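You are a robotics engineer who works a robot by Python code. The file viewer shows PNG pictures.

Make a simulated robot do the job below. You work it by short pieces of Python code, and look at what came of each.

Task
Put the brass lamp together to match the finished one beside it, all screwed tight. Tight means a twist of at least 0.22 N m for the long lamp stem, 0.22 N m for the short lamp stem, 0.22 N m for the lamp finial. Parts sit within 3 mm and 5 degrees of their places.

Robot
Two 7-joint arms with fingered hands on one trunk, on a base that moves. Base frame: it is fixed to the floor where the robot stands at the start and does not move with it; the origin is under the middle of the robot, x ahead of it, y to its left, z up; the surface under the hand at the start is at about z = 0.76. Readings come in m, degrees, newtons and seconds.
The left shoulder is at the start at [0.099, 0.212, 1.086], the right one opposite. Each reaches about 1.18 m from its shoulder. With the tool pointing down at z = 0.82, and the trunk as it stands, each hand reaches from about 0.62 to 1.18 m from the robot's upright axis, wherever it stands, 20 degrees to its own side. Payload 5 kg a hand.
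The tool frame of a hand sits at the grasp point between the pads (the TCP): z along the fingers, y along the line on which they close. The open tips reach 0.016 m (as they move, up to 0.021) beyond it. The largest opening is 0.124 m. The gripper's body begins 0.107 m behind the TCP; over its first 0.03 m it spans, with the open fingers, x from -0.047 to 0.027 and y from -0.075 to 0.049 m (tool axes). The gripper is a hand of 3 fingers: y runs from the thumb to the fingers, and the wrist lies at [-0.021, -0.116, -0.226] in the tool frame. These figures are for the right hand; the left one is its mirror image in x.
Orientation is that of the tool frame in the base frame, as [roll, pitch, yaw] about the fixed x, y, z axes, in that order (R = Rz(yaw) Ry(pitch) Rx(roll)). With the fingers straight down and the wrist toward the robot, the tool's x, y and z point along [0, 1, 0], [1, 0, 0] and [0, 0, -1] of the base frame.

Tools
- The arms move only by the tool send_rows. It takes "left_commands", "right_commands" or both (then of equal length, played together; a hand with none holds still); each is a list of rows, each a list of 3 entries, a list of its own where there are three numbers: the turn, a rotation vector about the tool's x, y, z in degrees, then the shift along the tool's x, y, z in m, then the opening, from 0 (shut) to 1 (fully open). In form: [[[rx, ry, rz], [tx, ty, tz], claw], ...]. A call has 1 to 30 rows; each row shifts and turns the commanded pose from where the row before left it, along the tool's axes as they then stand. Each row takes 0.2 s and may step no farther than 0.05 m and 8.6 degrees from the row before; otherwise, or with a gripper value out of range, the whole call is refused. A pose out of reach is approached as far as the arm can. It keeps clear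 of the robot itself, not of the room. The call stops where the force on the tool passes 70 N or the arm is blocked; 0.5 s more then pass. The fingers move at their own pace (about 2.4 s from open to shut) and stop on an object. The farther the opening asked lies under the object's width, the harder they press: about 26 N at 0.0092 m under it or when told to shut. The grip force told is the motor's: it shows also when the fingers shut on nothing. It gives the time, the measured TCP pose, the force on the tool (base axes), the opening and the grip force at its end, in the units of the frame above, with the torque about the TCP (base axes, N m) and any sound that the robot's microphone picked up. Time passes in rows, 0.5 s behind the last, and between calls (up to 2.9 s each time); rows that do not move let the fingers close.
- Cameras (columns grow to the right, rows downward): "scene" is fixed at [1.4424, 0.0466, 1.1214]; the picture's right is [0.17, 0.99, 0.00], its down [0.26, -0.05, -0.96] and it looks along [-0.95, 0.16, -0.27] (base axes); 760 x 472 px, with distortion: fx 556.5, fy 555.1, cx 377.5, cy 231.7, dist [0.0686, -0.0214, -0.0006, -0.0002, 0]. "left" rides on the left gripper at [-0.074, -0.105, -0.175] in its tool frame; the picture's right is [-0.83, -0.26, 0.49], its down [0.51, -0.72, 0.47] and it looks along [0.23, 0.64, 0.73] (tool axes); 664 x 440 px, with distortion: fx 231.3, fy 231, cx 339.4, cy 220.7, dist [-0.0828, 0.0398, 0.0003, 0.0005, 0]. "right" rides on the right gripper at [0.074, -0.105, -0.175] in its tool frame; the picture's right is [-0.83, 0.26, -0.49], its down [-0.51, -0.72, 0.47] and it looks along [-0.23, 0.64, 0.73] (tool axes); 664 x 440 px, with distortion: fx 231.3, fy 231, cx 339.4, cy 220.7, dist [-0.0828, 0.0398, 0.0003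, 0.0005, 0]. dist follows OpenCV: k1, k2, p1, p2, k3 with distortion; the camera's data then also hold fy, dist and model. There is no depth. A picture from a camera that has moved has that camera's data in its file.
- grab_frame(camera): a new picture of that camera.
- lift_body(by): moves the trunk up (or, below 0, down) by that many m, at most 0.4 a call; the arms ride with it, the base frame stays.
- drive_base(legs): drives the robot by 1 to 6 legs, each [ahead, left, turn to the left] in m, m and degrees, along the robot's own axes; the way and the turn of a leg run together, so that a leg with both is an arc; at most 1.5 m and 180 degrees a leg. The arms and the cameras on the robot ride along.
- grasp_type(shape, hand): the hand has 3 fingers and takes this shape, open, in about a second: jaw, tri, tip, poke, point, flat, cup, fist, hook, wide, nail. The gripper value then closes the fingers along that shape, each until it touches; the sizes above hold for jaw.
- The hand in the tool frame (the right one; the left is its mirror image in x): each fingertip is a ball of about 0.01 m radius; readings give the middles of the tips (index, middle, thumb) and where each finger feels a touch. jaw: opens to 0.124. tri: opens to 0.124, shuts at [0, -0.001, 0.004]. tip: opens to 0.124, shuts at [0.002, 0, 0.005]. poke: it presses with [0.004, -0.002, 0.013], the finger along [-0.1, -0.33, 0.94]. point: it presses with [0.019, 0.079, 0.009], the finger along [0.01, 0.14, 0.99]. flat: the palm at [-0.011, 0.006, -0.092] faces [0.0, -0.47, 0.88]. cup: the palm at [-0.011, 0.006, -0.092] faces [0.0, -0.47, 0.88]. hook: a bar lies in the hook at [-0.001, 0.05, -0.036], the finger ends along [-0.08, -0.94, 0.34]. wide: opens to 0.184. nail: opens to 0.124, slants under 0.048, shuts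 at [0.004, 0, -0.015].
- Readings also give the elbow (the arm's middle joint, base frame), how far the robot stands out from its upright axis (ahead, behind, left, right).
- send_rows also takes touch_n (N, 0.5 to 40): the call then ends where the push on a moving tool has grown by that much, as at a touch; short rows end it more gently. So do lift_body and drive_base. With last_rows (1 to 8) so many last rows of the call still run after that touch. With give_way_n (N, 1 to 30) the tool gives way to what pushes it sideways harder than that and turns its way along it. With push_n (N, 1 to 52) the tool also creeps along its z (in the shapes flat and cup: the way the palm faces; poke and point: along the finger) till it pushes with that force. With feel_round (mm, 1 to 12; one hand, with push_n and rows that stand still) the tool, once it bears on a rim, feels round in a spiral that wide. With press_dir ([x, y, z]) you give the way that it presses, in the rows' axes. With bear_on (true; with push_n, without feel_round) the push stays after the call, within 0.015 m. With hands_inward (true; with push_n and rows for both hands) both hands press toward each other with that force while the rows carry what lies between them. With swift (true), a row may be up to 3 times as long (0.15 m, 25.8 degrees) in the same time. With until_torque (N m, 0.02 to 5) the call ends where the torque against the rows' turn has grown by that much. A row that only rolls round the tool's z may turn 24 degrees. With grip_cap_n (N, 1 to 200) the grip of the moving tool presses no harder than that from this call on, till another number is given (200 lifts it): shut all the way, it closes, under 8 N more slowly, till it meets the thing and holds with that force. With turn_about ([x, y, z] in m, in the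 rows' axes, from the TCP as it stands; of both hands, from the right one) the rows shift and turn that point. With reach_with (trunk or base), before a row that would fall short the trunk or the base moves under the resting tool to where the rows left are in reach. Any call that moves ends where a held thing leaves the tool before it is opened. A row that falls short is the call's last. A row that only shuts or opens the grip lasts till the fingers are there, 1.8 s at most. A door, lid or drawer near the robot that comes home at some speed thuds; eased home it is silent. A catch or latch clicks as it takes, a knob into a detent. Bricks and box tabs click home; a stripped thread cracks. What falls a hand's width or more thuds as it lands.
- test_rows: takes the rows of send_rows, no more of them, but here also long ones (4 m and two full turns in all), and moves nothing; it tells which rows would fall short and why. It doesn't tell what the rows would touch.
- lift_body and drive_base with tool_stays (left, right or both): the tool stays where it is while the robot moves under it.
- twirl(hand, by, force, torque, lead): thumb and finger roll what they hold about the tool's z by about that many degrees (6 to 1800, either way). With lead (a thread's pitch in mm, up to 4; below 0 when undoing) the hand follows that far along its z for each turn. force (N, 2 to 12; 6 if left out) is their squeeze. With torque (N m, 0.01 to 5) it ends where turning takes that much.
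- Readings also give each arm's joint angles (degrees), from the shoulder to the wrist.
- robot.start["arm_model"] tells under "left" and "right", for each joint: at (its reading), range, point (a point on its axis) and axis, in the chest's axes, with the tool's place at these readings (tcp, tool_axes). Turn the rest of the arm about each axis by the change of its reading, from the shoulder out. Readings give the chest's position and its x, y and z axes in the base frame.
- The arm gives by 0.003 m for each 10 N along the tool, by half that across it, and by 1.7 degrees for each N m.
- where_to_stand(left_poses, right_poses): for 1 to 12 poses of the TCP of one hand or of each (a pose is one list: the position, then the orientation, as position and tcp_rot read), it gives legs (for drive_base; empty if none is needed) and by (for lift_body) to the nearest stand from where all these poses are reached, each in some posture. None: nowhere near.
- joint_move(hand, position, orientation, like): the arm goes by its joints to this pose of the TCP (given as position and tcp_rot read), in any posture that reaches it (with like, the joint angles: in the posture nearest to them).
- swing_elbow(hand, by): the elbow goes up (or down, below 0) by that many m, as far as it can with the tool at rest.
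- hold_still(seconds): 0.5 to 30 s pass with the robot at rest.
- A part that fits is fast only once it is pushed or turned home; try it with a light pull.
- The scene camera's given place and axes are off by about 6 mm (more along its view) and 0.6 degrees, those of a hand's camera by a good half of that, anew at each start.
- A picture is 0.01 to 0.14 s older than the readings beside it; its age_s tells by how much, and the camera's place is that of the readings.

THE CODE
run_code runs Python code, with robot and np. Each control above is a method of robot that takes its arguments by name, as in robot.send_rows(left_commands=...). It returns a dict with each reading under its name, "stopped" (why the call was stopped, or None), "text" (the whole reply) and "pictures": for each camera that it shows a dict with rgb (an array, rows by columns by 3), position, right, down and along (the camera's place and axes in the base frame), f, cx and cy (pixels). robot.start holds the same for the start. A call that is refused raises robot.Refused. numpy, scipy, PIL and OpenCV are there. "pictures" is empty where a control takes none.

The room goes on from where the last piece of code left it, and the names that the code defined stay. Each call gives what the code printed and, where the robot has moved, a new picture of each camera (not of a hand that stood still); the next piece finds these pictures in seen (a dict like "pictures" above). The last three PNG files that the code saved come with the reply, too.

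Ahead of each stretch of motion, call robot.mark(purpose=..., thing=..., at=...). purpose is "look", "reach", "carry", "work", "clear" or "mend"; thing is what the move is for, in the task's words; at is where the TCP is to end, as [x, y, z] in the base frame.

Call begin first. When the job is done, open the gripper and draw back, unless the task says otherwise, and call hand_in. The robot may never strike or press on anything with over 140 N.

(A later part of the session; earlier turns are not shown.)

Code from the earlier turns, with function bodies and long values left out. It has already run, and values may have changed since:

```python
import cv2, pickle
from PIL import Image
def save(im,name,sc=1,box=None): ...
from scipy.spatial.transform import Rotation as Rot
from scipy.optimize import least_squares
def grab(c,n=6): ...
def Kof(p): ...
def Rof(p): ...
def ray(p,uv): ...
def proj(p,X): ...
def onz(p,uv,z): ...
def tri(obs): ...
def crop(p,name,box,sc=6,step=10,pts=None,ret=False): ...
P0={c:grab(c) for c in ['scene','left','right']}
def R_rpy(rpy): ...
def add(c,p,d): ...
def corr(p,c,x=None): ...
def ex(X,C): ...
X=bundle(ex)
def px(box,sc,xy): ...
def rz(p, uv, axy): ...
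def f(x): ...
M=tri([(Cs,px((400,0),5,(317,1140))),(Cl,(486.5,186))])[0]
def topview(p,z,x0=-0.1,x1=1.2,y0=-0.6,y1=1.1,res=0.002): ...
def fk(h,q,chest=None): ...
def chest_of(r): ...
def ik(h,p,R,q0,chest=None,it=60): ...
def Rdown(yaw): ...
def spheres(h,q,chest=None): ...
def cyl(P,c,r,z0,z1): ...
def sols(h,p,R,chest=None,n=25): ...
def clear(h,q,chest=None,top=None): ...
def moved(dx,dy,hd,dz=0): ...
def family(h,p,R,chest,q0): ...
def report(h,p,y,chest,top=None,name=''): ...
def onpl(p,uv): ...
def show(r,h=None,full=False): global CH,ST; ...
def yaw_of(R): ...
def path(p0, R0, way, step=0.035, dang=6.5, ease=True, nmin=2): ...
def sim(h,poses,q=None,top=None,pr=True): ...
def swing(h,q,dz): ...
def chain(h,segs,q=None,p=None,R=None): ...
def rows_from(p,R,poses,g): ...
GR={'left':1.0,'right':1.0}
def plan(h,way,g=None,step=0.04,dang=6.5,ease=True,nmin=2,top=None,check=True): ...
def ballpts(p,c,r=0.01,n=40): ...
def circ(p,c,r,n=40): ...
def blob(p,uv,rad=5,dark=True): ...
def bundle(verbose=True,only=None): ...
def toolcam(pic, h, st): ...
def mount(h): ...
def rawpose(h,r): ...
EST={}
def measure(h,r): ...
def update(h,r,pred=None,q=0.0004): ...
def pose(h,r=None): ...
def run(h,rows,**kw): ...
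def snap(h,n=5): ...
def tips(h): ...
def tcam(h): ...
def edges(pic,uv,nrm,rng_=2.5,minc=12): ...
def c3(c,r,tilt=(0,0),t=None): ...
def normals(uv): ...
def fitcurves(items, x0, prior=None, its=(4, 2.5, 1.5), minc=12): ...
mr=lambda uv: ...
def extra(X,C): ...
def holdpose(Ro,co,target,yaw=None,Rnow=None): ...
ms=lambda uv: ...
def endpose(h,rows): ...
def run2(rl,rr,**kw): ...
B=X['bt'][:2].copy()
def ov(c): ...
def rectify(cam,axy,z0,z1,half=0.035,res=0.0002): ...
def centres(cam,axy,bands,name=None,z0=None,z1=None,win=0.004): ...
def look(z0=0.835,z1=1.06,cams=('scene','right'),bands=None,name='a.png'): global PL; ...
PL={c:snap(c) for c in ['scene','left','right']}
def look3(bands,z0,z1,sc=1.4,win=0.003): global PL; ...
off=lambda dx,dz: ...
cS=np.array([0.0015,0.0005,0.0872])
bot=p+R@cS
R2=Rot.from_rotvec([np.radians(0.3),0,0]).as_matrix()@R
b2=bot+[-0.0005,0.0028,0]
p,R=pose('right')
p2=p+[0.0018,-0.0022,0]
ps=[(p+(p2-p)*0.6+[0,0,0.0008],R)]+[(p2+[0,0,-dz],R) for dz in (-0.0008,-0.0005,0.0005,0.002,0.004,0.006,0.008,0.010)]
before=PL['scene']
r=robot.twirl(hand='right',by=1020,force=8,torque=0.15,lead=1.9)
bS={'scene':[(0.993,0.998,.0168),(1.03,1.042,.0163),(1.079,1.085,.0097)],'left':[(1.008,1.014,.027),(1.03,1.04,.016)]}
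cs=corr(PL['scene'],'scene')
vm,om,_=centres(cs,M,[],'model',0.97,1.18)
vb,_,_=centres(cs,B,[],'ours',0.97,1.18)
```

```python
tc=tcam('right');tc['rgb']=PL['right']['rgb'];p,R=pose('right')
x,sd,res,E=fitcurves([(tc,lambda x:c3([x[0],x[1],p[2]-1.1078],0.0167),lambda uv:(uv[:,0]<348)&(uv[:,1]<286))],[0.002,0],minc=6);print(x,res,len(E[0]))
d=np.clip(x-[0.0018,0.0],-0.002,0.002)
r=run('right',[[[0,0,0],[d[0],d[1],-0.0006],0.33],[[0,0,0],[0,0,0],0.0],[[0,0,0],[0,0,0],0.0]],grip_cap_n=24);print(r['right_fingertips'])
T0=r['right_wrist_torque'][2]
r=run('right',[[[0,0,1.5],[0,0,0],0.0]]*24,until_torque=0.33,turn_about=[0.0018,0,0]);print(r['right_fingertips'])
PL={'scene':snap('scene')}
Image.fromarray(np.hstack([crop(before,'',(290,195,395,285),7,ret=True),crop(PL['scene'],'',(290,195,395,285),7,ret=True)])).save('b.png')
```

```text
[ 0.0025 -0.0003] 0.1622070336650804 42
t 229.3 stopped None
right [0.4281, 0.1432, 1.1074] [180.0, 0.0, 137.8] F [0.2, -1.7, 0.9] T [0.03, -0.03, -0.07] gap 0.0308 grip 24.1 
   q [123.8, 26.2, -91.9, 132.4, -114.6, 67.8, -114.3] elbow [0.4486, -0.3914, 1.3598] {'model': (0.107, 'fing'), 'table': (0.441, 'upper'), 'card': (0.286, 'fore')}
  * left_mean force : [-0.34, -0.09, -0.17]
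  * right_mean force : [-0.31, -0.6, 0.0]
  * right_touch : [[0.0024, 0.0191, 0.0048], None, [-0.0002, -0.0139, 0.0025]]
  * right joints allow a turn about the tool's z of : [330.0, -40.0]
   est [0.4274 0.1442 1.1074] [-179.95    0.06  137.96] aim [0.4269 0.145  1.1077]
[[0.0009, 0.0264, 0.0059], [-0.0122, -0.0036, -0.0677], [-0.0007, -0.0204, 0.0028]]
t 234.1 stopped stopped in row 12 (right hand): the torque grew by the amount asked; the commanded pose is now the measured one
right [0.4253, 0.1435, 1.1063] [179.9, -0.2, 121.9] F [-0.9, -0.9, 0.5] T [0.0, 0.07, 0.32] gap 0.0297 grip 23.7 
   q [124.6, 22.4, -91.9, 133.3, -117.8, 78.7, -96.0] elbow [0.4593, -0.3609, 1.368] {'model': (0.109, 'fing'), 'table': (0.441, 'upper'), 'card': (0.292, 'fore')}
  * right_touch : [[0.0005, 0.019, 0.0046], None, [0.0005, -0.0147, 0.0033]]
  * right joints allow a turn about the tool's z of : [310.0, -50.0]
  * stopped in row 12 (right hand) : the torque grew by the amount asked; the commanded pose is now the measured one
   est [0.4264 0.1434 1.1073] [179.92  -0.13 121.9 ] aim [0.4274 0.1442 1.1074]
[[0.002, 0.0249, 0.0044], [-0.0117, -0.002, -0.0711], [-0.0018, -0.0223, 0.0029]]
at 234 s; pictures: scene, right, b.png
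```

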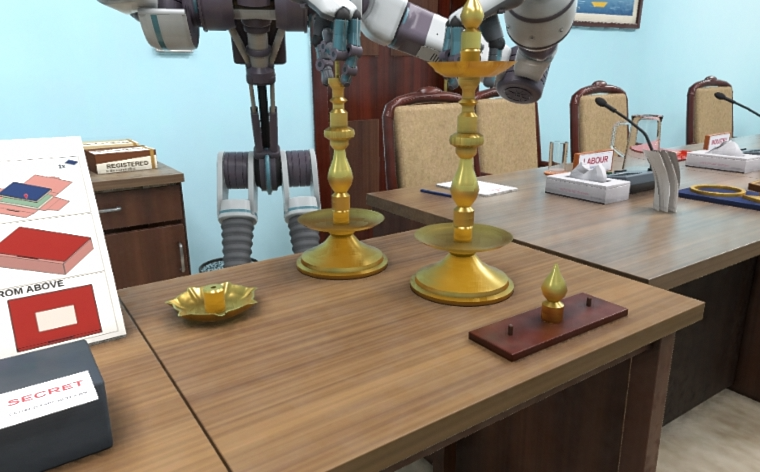

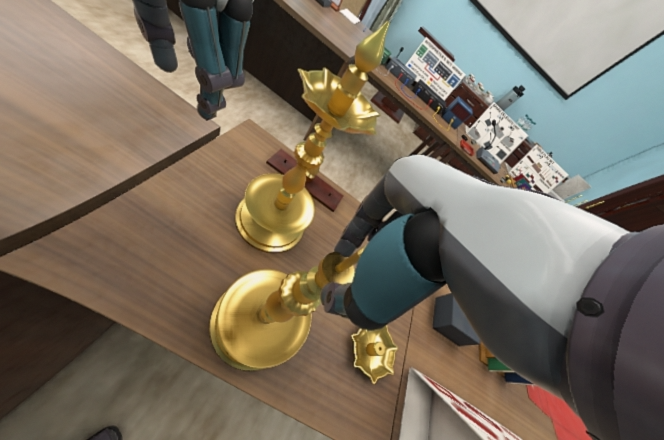

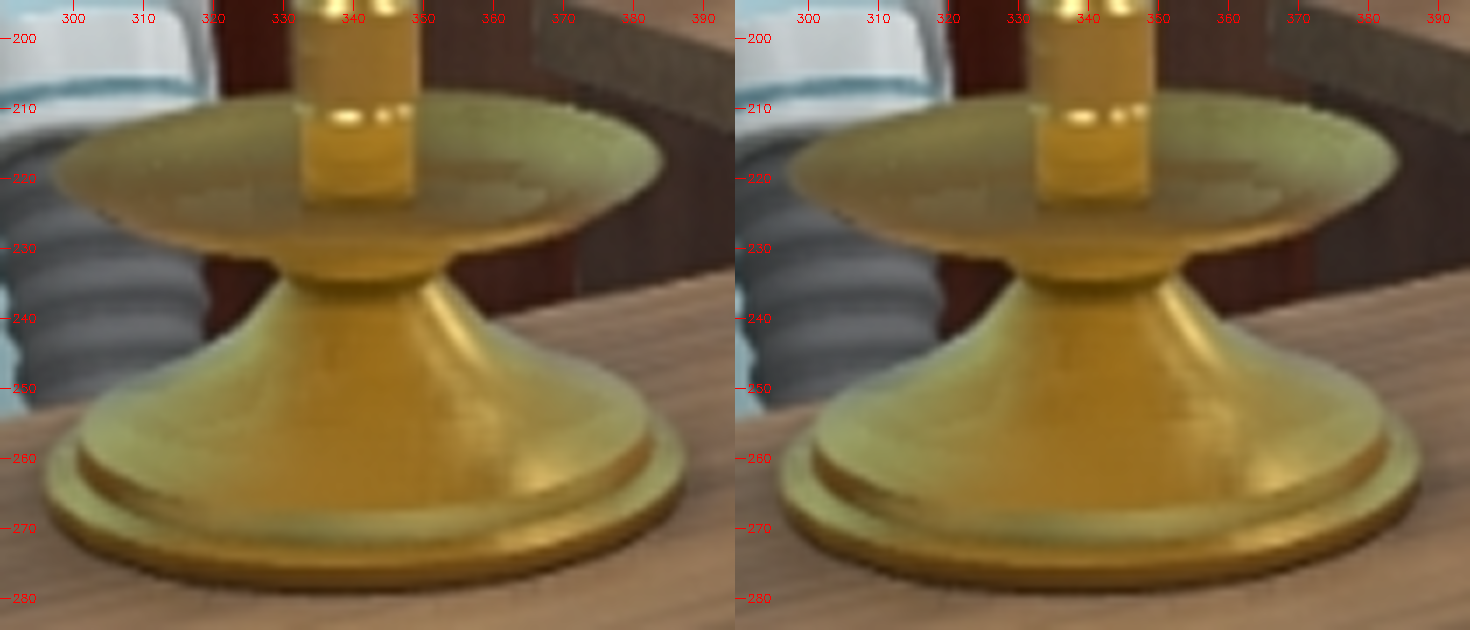

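```python
Pm=snap('right');cm_=corr(Pm,'right')
robot.mark(purpose='clear',thing='short lamp stem',at=[0.52,0.03,1.08])
r=run('right',[[[0,0,0],[0,0,0],0.44]])
p,R=pose('right')
rows=plan('right',[(p-R[:,0]*0.05+[0,0,0.006],yaw_of(R)),([0.56,0.0,1.06],20)],g=0.7,step=0.035,top=1.16)
for i in range(3):rows[i][2]=0.44
r=run('right',rows)
BW=X['bowl'][:2]
robot.mark(purpose='reach',thing='oil dish',at=[BW[0],BW[1],0.795])
r=robot.grasp_type(shape='tri',hand='right');show(r,'right');update('right',r,pose('right'));GR['right']=1
crop(cm_,'a.png',(285,50,395,150),10)
c0r=corr(P0['right'],'right')
for q in [(322,962),(241,1196),(345,1413),(541,1399),(664,1195),(633,984)]:
    Q=onz(c0r,px((230,200),6,q),0.786)[:2]-BW;a=np.degrees(np.arctan2(Q[1],Q[0]));print(round(np.hypot(*Q),4),round(a,1),round(a%(360/7),1))
for y in (0,10,20):plan('right',[([BW[0]-0.005,BW[1]+0.005,0.90],y),([BW[0],BW[1],0.795],y)],g=0.4,top=1.16)
```

```text
t 235.8 stopped None
right [0.4253, 0.1437, 1.1063] [180.0, -0.1, 121.4] F [0.1, 0.2, 1.1] T [-0.01, -0.02, 0.0] gap 0.0549 grip 0.2 
   q [124.6, 22.2, -91.9, 133.4, -117.9, 79.1, -95.4] elbow [0.4611, -0.3593, 1.3684] {'model': (0.109, 'fing'), 'table': (0.441, 'upper'), 'card': (0.292, 'fore')}
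  * left_mean force : [-0.03, -0.2, -0.06]
  * right_mean force : [-0.25, -0.04, -0.08]
  * right joints allow a turn about the tool's z of : [310.0, -50.0]
   est [0.4261 0.1438 1.1071] [179.89  -0.11 121.61] aim [0.4264 0.1434 1.1073]
right bad 0 q [ 120.   41.  -97.  128. -123.   72. -106.] elbow [ 0.4  -0.5   1.32] margin (10, 4) {'model': (0.117, 'fing'), 'table': (0.441, 'upper'), 'card': (0.217, 'thumb'), 'lamp': (0.086, 'cam')}
8 rows; every row is in reach
t 237.8 stopped None
right [0.5612, -0.0008, 1.0595] [179.9, 0.0, 109.8] F [0.5, 0.0, 0.5] T [-0.01, 0.04, -0.01] gap 0.086 grip 0.1 
   q [120.0, 40.7, -97.1, 127.6, -123.1, 71.9, -105.9] elbow [0.3951, -0.4967, 1.326] {'model': (0.23, 'fing'), 'table': (0.442, 'upper'), 'card': (0.217, 'thumb')}
  * right joints allow a turn about the tool's z of : [310.0, -40.0]
   est [ 0.5603 -0.0001  1.0599] [179.94  -0.   109.87] aim [ 0.56 -0.    1.06]
t 238.7 stopped None
right [0.5613, -0.0008, 1.0593] [179.9, 0.1, 109.8] F [1.0, -0.2, -0.2] T [0.0, 0.0, 0.0] gap 0.1135 grip 0.0 
   q [120.0, 40.7, -97.1, 127.6, -123.2, 72.0, -105.8] elbow [0.3951, -0.4967, 1.326] {'model': (0.231, 'fing'), 'table': (0.442, 'upper'), 'card': (0.216, 'thumb')}
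0.0736 67.0 15.6
0.0738 116.7 13.8
0.0717 167.7 13.4
0.0697 -141.5 12.8
0.0696 -87.5 15.3
0.0697 -34.8 16.7
right bad 0 q [ 100.   40. -108.  114. -151.   68.  -86.] elbow [ 0.39 -0.49  1.18] margin (13, 5) {'model': (0.241, 'fing'), 'table': (0.181, 'fore'), 'card': (0.035, 'fore'), 'lamp': (0.08, 'cam')}
10 rows; every row is in reach
right bad 0 q [  99.   42. -108.  114. -151.   61.  -96.] elbow [ 0.38 -0.51  1.18] margin (13, 5) {'model': (0.241, 'fing'), 'table': (0.181, 'fore'), 'card': (0.026, 'fore'), 'lamp': (0.084, 'cam')}
10 rows; every row is in reach
right bad 0 q [  99.   44. -107.  113. -149.   53. -107.] elbow [ 0.37 -0.52  1.18] margin (15, 5) {'model': (0.24, 'fing'), 'table': (0.181, 'fore'), 'card': (0.017, 'fore'), 'lamp': (0.085, 'cam')}
10 rows; every row is in reach
at 240 s; pictures: scene, right, a.png
```

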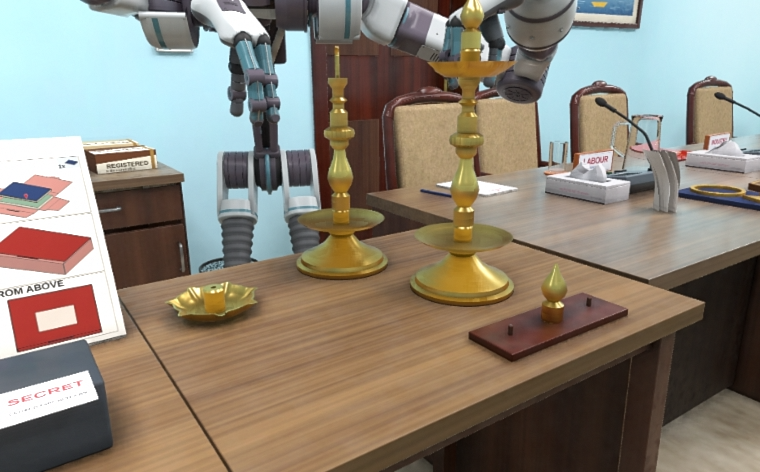

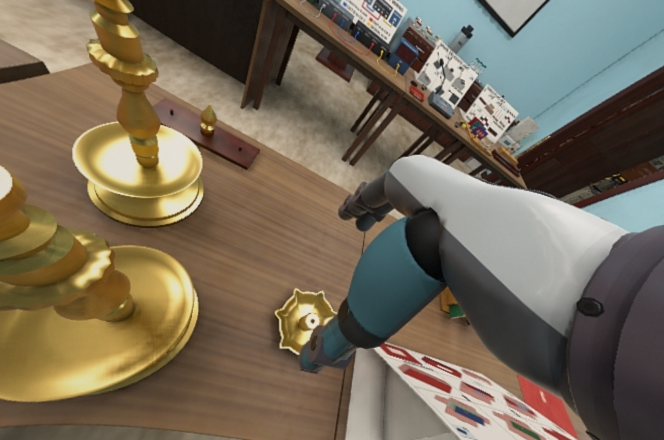

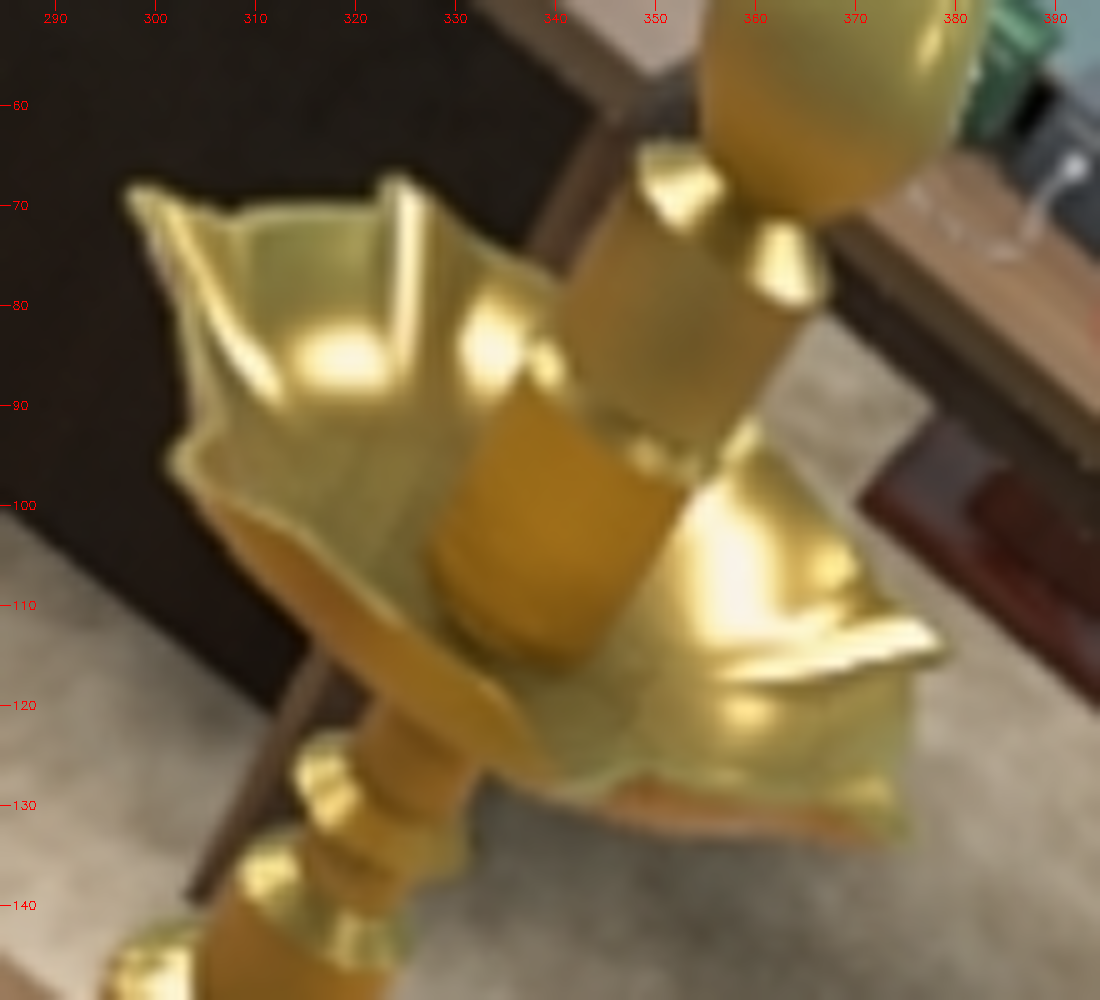

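```python
Q=np.array([onz(cm_,px((285,50),10,q),1.1325)[:2] for q in [(132,190),(395,177),(168,465),(945,648),(897,838)]])
s=least_squares(lambda c:np.linalg.norm(Q-c[:2],axis=1)-c[2],[M[0],M[1],0.07]);print(s.x)
a=np.degrees(np.arctan2(*(Q-s.x[:2]).T[::-1]));print(a.round(1),(a%(360/7)).round(1))
for y in (-10,-20,-30):
    plan('right',[([BW[0]-0.005,BW[1]+0.005,0.90],y),([BW[0],BW[1],0.795],y)],g=0.4,top=1.16)
```

```text
[0.5734 0.3333 0.0693]
[125.1  74.1 177.4 -29.2 -80.7] [22.2 22.7 23.1 22.2 22.2]
right bad 0 q [ 100.   37. -108.  114. -150.   76.  -77.] elbow [ 0.4  -0.48  1.18] margin (14, 5) {'model': (0.227, 'cam'), 'table': (0.181, 'fore'), 'card': (0.041, 'fore'), 'lamp': (0.076, 'cam')}
10 rows; every row is in reach
right bad 0 q [ 100.   35. -108.  112. -147.   82.  -69.] elbow [ 0.41 -0.46  1.18] margin (17, 4) {'model': (0.21, 'cam'), 'table': (0.181, 'fore'), 'card': (0.042, 'fore'), 'lamp': (0.073, 'cam')}
11 rows; every row is in reach
right bad 0 q [ 100.   32. -108.  111. -144.   88.  -60.] elbow [ 0.42 -0.44  1.17] margin (16, 4) {'model': (0.197, 'cam'), 'table': (0.181, 'fore'), 'card': (0.045, 'fore'), 'lamp': (0.07, 'cam')}
13 rows; every row is in reach
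at 243 s; pictures: scene
```

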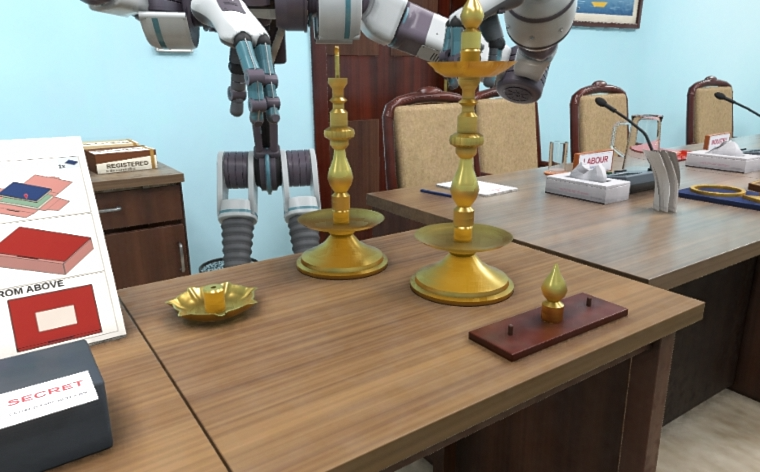

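```python
r=robot.swing_elbow(hand='right',by=0.07);show(r,'right');update('right',r,pose('right'))
plan('right',[([BW[0]-0.005,BW[1]+0.005,0.90],-12),([BW[0],BW[1],0.795],-15)],g=0.4,top=1.16)
rows=plan('right',[([BW[0]-0.005,BW[1]+0.005,0.90],-10),([BW[0],BW[1],0.828],-15)],g=0.39,top=1.16)
r=run('right',rows);print(r['right_fingertips'])
P30={c:snap(c) for c in ['scene','right']}
cs=corr(P30['scene'],'scene');cr=corr(P30['right'],'right')
crop(cr,'a.png',(250,200,400,360),7,pts=circ(cr,X['bowl'],.004,12));crop(cs,'b.png',(0,20,300,340),4,pts=circ(cs,X['bowl'],.004,12))
```

```text
t 246.4 stopped None
right [0.5609, -0.0007, 1.0597] [179.9, 0.1, 109.8] F [0.1, -0.2, -1.2] T [-0.02, -0.01, -0.02] gap 0.1153 grip 0.0 
   q [133.0, 38.6, -109.5, 127.9, -120.4, 64.0, -100.3] elbow [0.3918, -0.4816, 1.3917] {'model': (0.229, 'fing'), 'table': (0.436, 'upper'), 'card': (0.218, 'thumb')}
right bad 0 q [ 110.   33. -119.  114. -145.   74.  -65.] elbow [ 0.43 -0.45  1.23] margin (16, 4) {'model': (0.223, 'cam'), 'table': (0.181, 'fore'), 'card': (0.049, 'fore'), 'lamp': (0.076, 'cam')}
10 rows; every row is in reach
right bad 0 q [ 113.   34. -118.  116. -142.   76.  -67.] elbow [ 0.43 -0.45  1.25] margin (16, 4) {'model': (0.227, 'cam'), 'table': (0.214, 'fore'), 'card': (0.069, 'fore'), 'lamp': (0.076, 'cam')}
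9 rows; every row is in reach
t 249.7 stopped None
right [0.6115, -0.0691, 0.8257] [-179.8, 0.1, 75.2] F [0.0, -0.3, 0.0] T [-0.03, -0.04, -0.01] gap 0.0478 grip 0.0 
   q [110.7, 33.6, -118.1, 114.9, -142.7, 75.6, -66.8] elbow [0.428, -0.4505, 1.2542] {'model': (0.242, 'cam'), 'table': (0.213, 'fore'), 'card': (0.07, 'fore')}
  * right joints allow a turn about the tool's z of : [280.0, -70.0]
   est [ 0.6111 -0.0699  0.8274] [-179.91    0.08   75.19] aim [ 0.6111 -0.0714  0.828 ]
[[0.0118, 0.034, 0.0047], [-0.0118, 0.0342, 0.0057], [0.0001, -0.0352, 0.0032]]
at 250 s; pictures: scene, right, a.png, b.png
```

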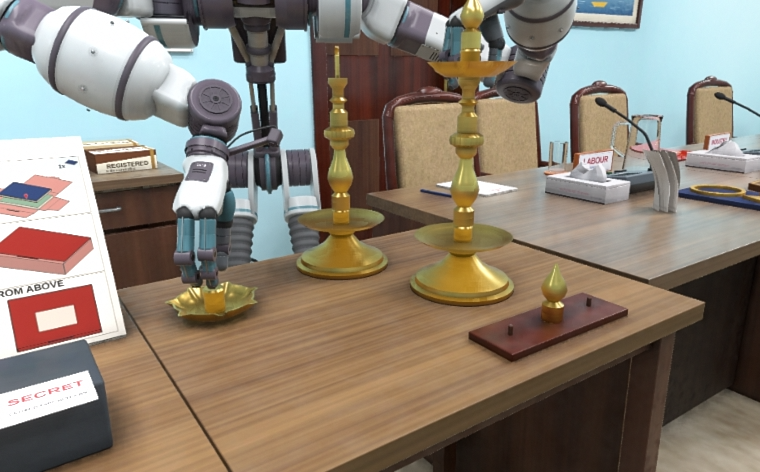

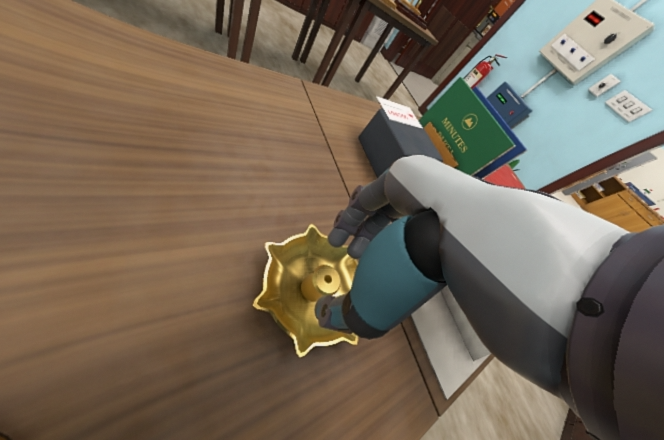

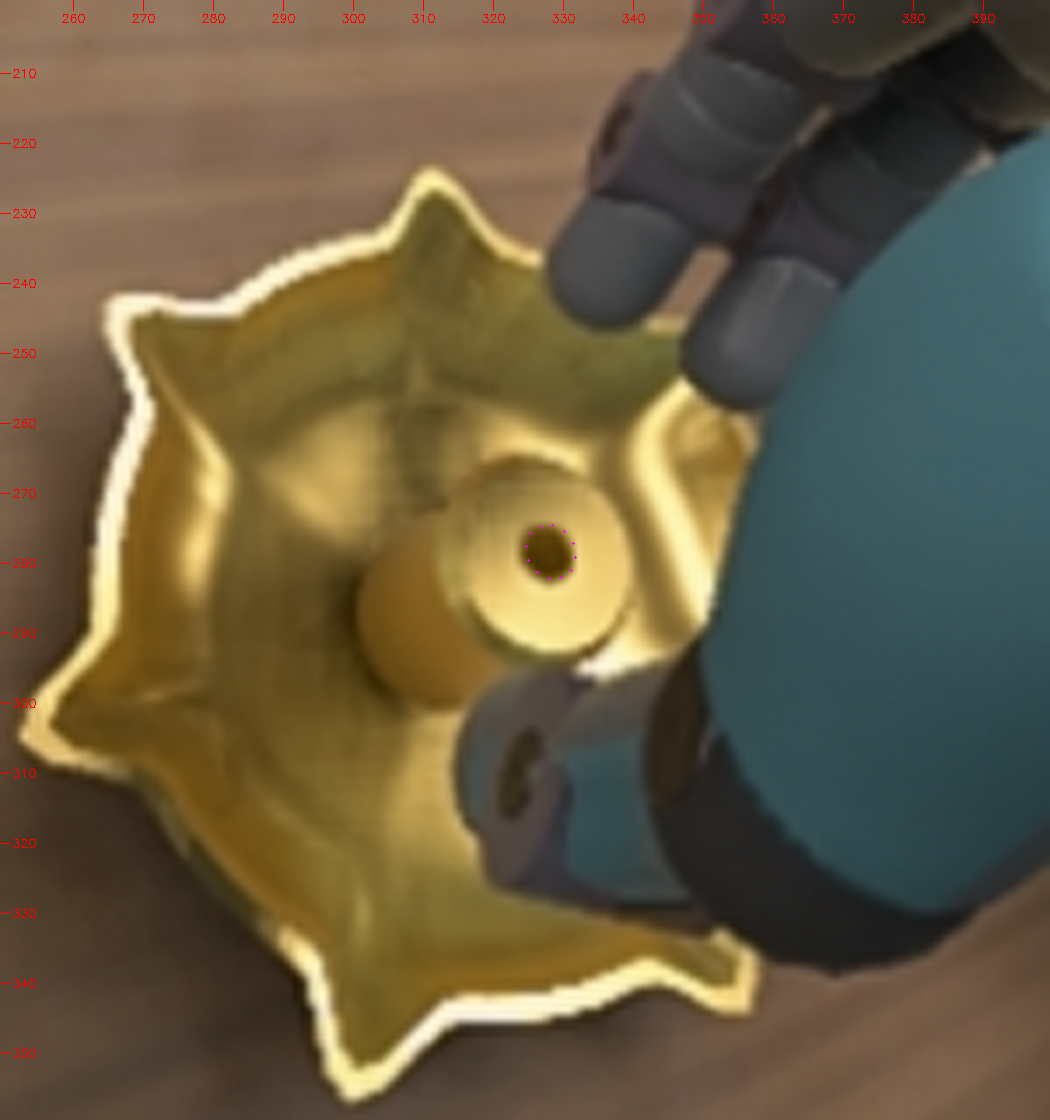

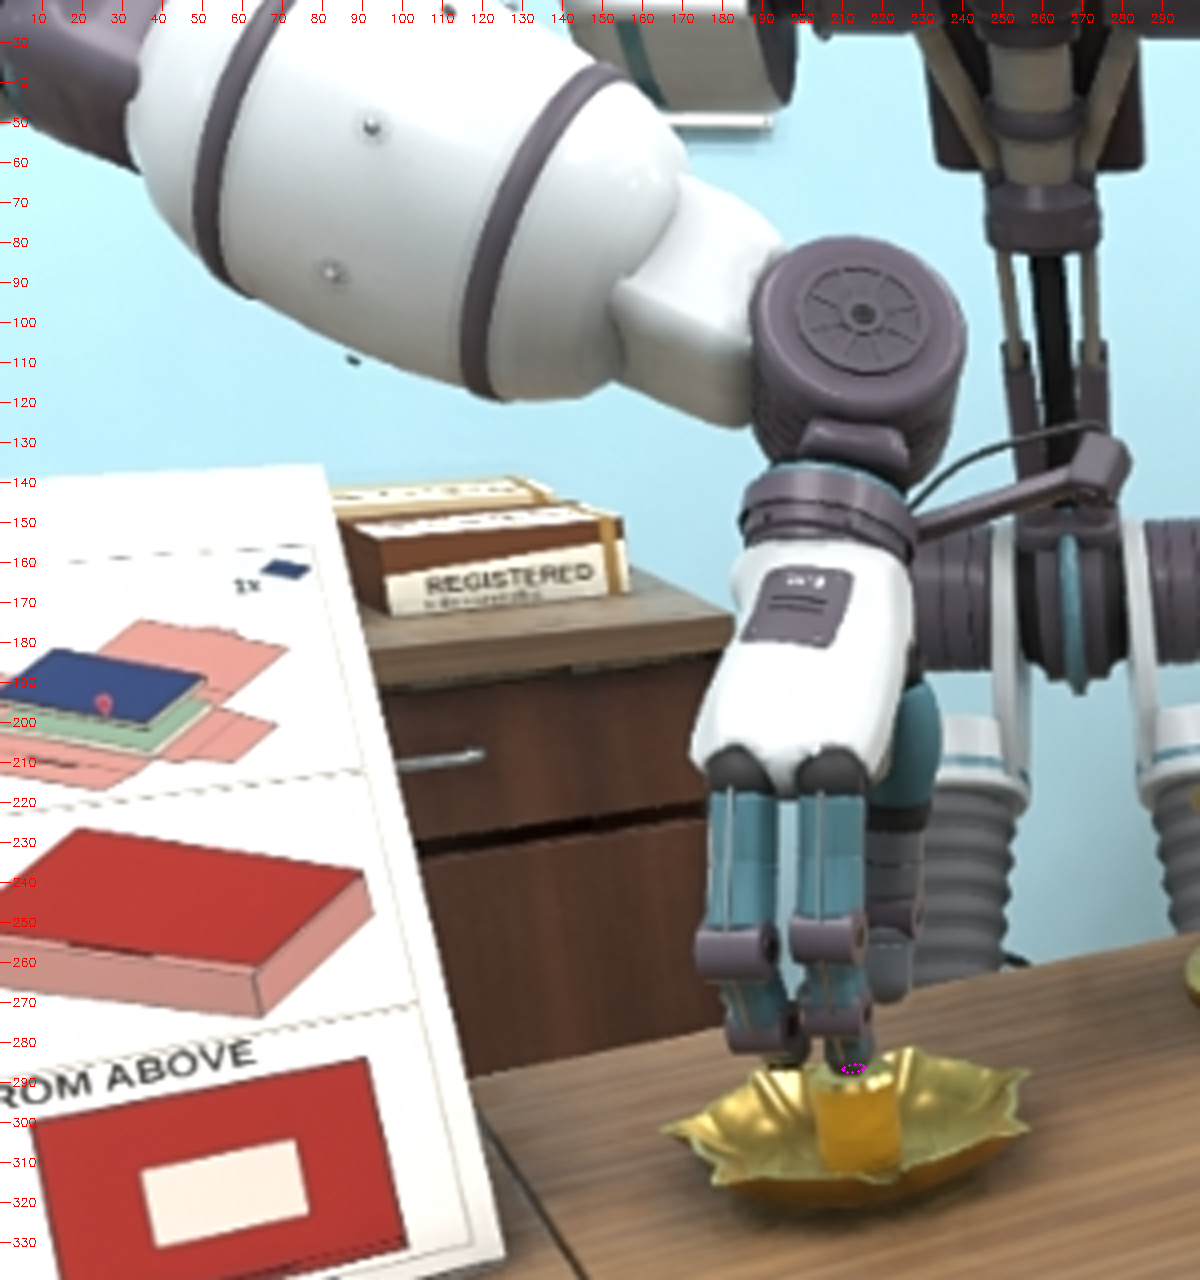

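```python
BW=onz(cr,blob(P30['right'],(327.8,278.5),7),X['bowl'][2])[:2];print(BW)
p,R=pose('right');R2=Rdown(-15);tg=np.r_[BW,0.7955]-R2[:,1]*0.0005
ps=[(tg+[0,0,dz],R2) for dz in (0.024,0.014,0.005,0)]
r=run('right',rows_from(p,R,ps,0.39),touch_n=4)
P31={c:snap(c,3) for c in ['scene','right']}
cr=corr(P31['right'],'right');p,R=pose('right')
uv=blob(P31['right'],(342.5,267.5),7);print(uv,onz(tcam('right'),uv,p[2]-X['bowl'][2]))
crop(cr,'a.png',(250,200,400,360),6,pts=circ(cr,X['bowl'],.004,12))
```

```text
[ 0.6108 -0.0706]
t 251.3 stopped None
right [0.6094, -0.072, 0.7941] [-180.0, 0.1, 74.7] F [-0.2, 0.0, 0.6] T [0.02, -0.02, -0.03] gap 0.0478 grip 0.0 
   q [107.9, 33.0, -118.9, 112.8, -145.5, 74.7, -65.4] elbow [0.425, -0.4466, 1.2322] {'model': (0.23, 'cam'), 'table': (0.181, 'fore'), 'card': (0.05, 'fore')}
  * right joints allow a turn about the tool's z of : [310.0, -70.0]
   est [ 0.6099 -0.0713  0.7952] [-179.99    0.07   74.83] aim [ 0.6103 -0.0705  0.7955]
(np.float64(341.61255676645635), np.float64(267.0805070698247)) [ 0.0016  0.0001 -0.005 ]
at 251 s; pictures: scene, right, a.png
```

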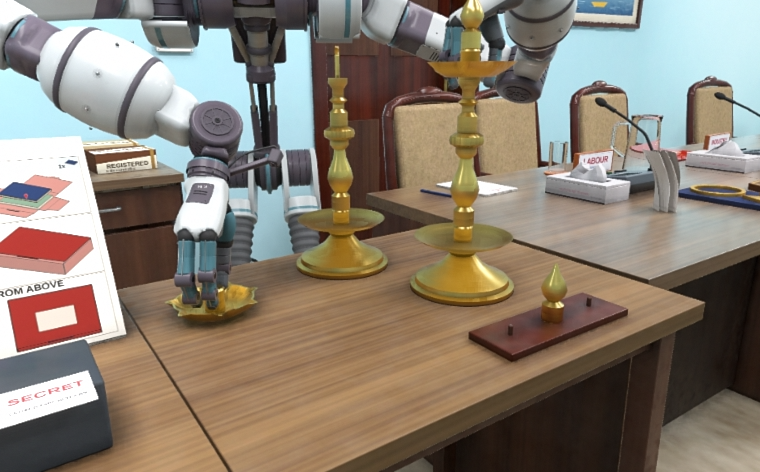

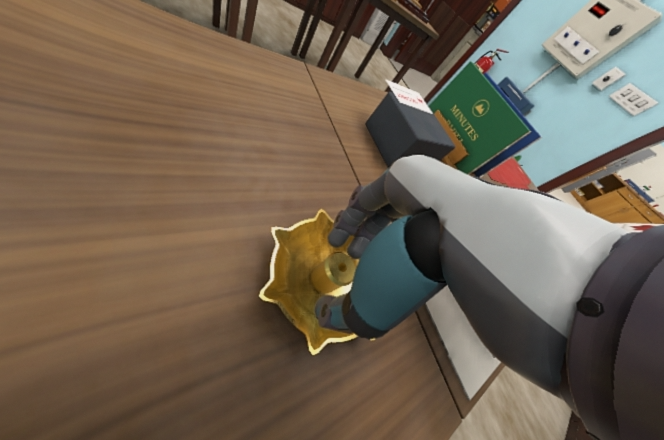

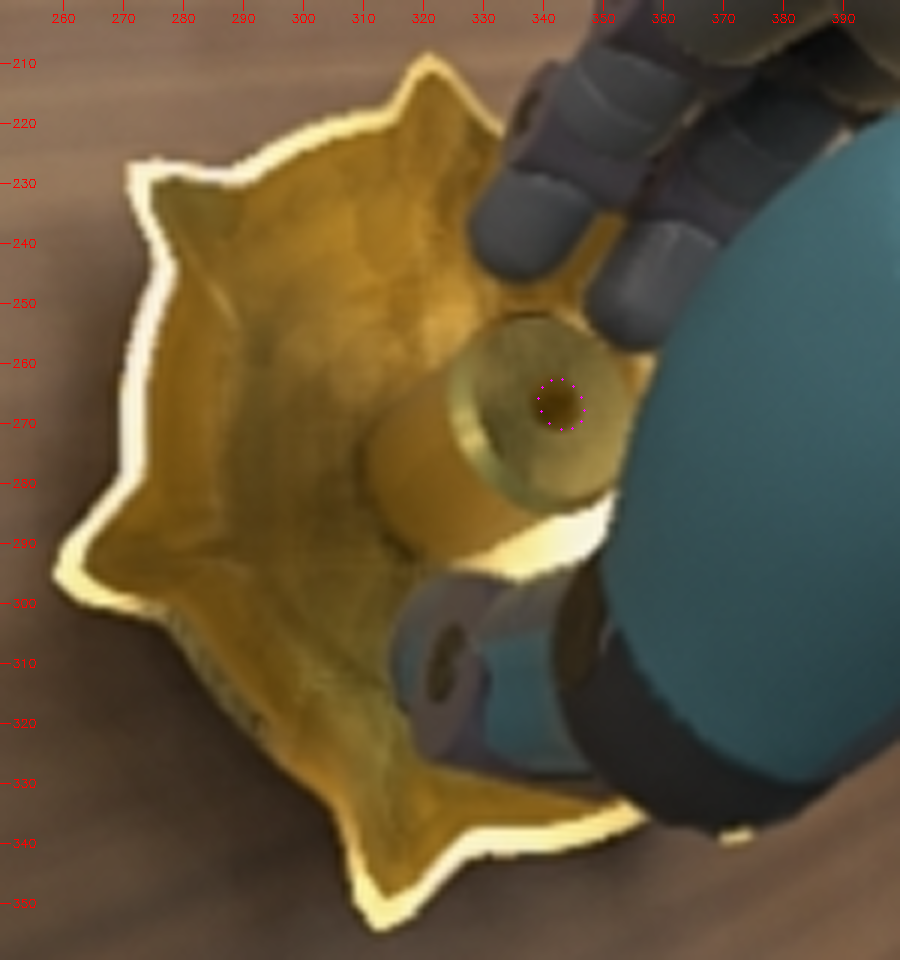

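```python
r=run('right',[[[0,0,0],[0.0006,0,0],0.34],[[0,0,0],[0,0,0],0.0]],grip_cap_n=18);print(r['right_fingertips'])
P32=snap('right',3);p,R=pose('right');zg=p[2]
t=r.get('right_touch');assert t and all(t)
tc=tcam('right');uv=blob(P32,(342.5,267.5),6);ht=onz(tc,uv,zg-X['bowl'][2]);print(uv,ht)
cB=ht+[0,0,0.0402]
robot.mark(purpose='carry',thing='oil dish',at=[B[0],B[1],1.143])
R2=Rdown(44.3);Bt=B+[0.0008,-0.0005];tg=np.r_[Bt,1.168]-R2@cB
rows=plan('right',[(p+[-0.001,0.001,0.05],-15),([0.585,-0.045,1.03],5),([0.52,0.03,1.19],30),(tg+[0.022,-0.026,0.010],42),(tg,R2)],g=0,step=0.035,top=1.16)
r=run('right',rows);print(r['right_fingertips'])
update('left',r,pose('left'),q=0.0003)
bB={'scene':[(1.079,1.085,.0097),(1.115,1.14,.004),(1.145,1.155,.004),(1.196,1.203,.015)],'left':[(1.03,1.04,.016),(1.1,1.107,.0167),(1.118,1.14,.004)]}
def look3(bands,z0,z1,sc=1.4,win=0.003,cams=('scene','left','right')):
    global PL
    PL={c:snap(c) for c in ['scene','left','right']}
    vs=[centres(corr(PL[c],c),B,bands.get(c,[]),c,z0,z1,win=win)[0] for c in cams]
    Image.fromarray(cv2.resize(np.hstack(vs),None,fx=sc,fy=sc)).save('a.png')
look3(bB,1.02,1.24,sc=1.2)
print(blob(PL['right'],uv,6))
crop(PL['scene'],'b.png',(285,0,390,90),10);crop(PL['left'],'c.png',(235,50,345,150),10)
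```

```text
t 254.1 stopped None
right [0.6094, -0.0701, 0.7948] [-180.0, 0.1, 74.7] F [-0.2, 0.1, -0.1] T [0.03, -0.03, -0.03] gap 0.0218 grip 12.4 
   q [107.9, 32.9, -118.9, 112.8, -145.5, 74.8, -65.3] elbow [0.4279, -0.4433, 1.2307] {'model': (0.229, 'cam'), 'table': (0.181, 'fore'), 'card': (0.05, 'fore')}
  * right_touch : [[0.0082, 0.0139, 0.0046], [-0.0067, 0.0145, 0.0053], [-0.0002, -0.0132, 0.0035]]
  * right joints allow a turn about the tool's z of : [310.0, -70.0]
   est [ 0.61   -0.0707  0.7952] [179.98   0.1   74.76] aim [ 0.6101 -0.0707  0.7952]
[[0.0117, 0.0206, 0.0055], [-0.0132, 0.0183, 0.0055], [-0.0001, -0.0213, 0.003]]
(np.float64(341.41417260973515), np.float64(267.3999295636332)) [ 0.0018 -0.0003 -0.0051]
right bad 0 q [ 141.   26.  -96.  129. -100.   62. -112.] elbow [ 0.41 -0.39  1.49] margin (15, 4) {'model': (0.138, 'fing'), 'table': (0.196, 'fore'), 'card': (0.059, 'fore'), 'lamp': (0.084, 'cam')}
19 rows; every row is in reach
t 259.0 stopped None
right [0.428, 0.1409, 1.2051] [180.0, 0.0, 134.0] F [-0.3, 0.0, -4.3] T [-0.03, 0.02, 0.01] gap 0.0203 grip 18.1 
   q [142.2, 26.2, -95.4, 129.6, -99.5, 61.7, -112.4] elbow [0.4049, -0.3907, 1.4939] {'model': (0.141, 'fing'), 'table': (0.441, 'upper'), 'card': (0.41, 'fore')}
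  * right_touch : [[0.0085, 0.0139, 0.0053], [-0.0068, 0.0129, 0.0047], [-0.0015, -0.0136, 0.0033]]
  * right joints allow a turn about the tool's z of : [310.0, -40.0]
   est [0.4285 0.1415 1.2055] [179.92   0.04 134.08] aim [0.4286 0.1438 1.2031]
[[0.0131, 0.019, 0.0054], [-0.0119, 0.0181, 0.0049], [-0.0001, -0.0197, 0.0038]]
scene n [0.09 1.  ] | z1.082 c-0.75 r10.4 sd0.03 | z1.127 c-0.78 r4.0 sd0.09 | z1.150 c-0.46 r3.7 sd0.06 | z1.200 c-3.55 r14.7 sd0.67
left n [-0.95 -0.31] | z1.035 c-1.24 r15.5 sd0.17 | z1.103 c-1.02 r16.9 sd0.62 | z1.129 c-1.16 r3.7 sd0.23
right n [ 0.18 -0.98] 
(np.float64(341.5393559173536), np.float64(266.6443184269154))
at 259 s; pictures: scene, right, a.png, b.png, c.png
```

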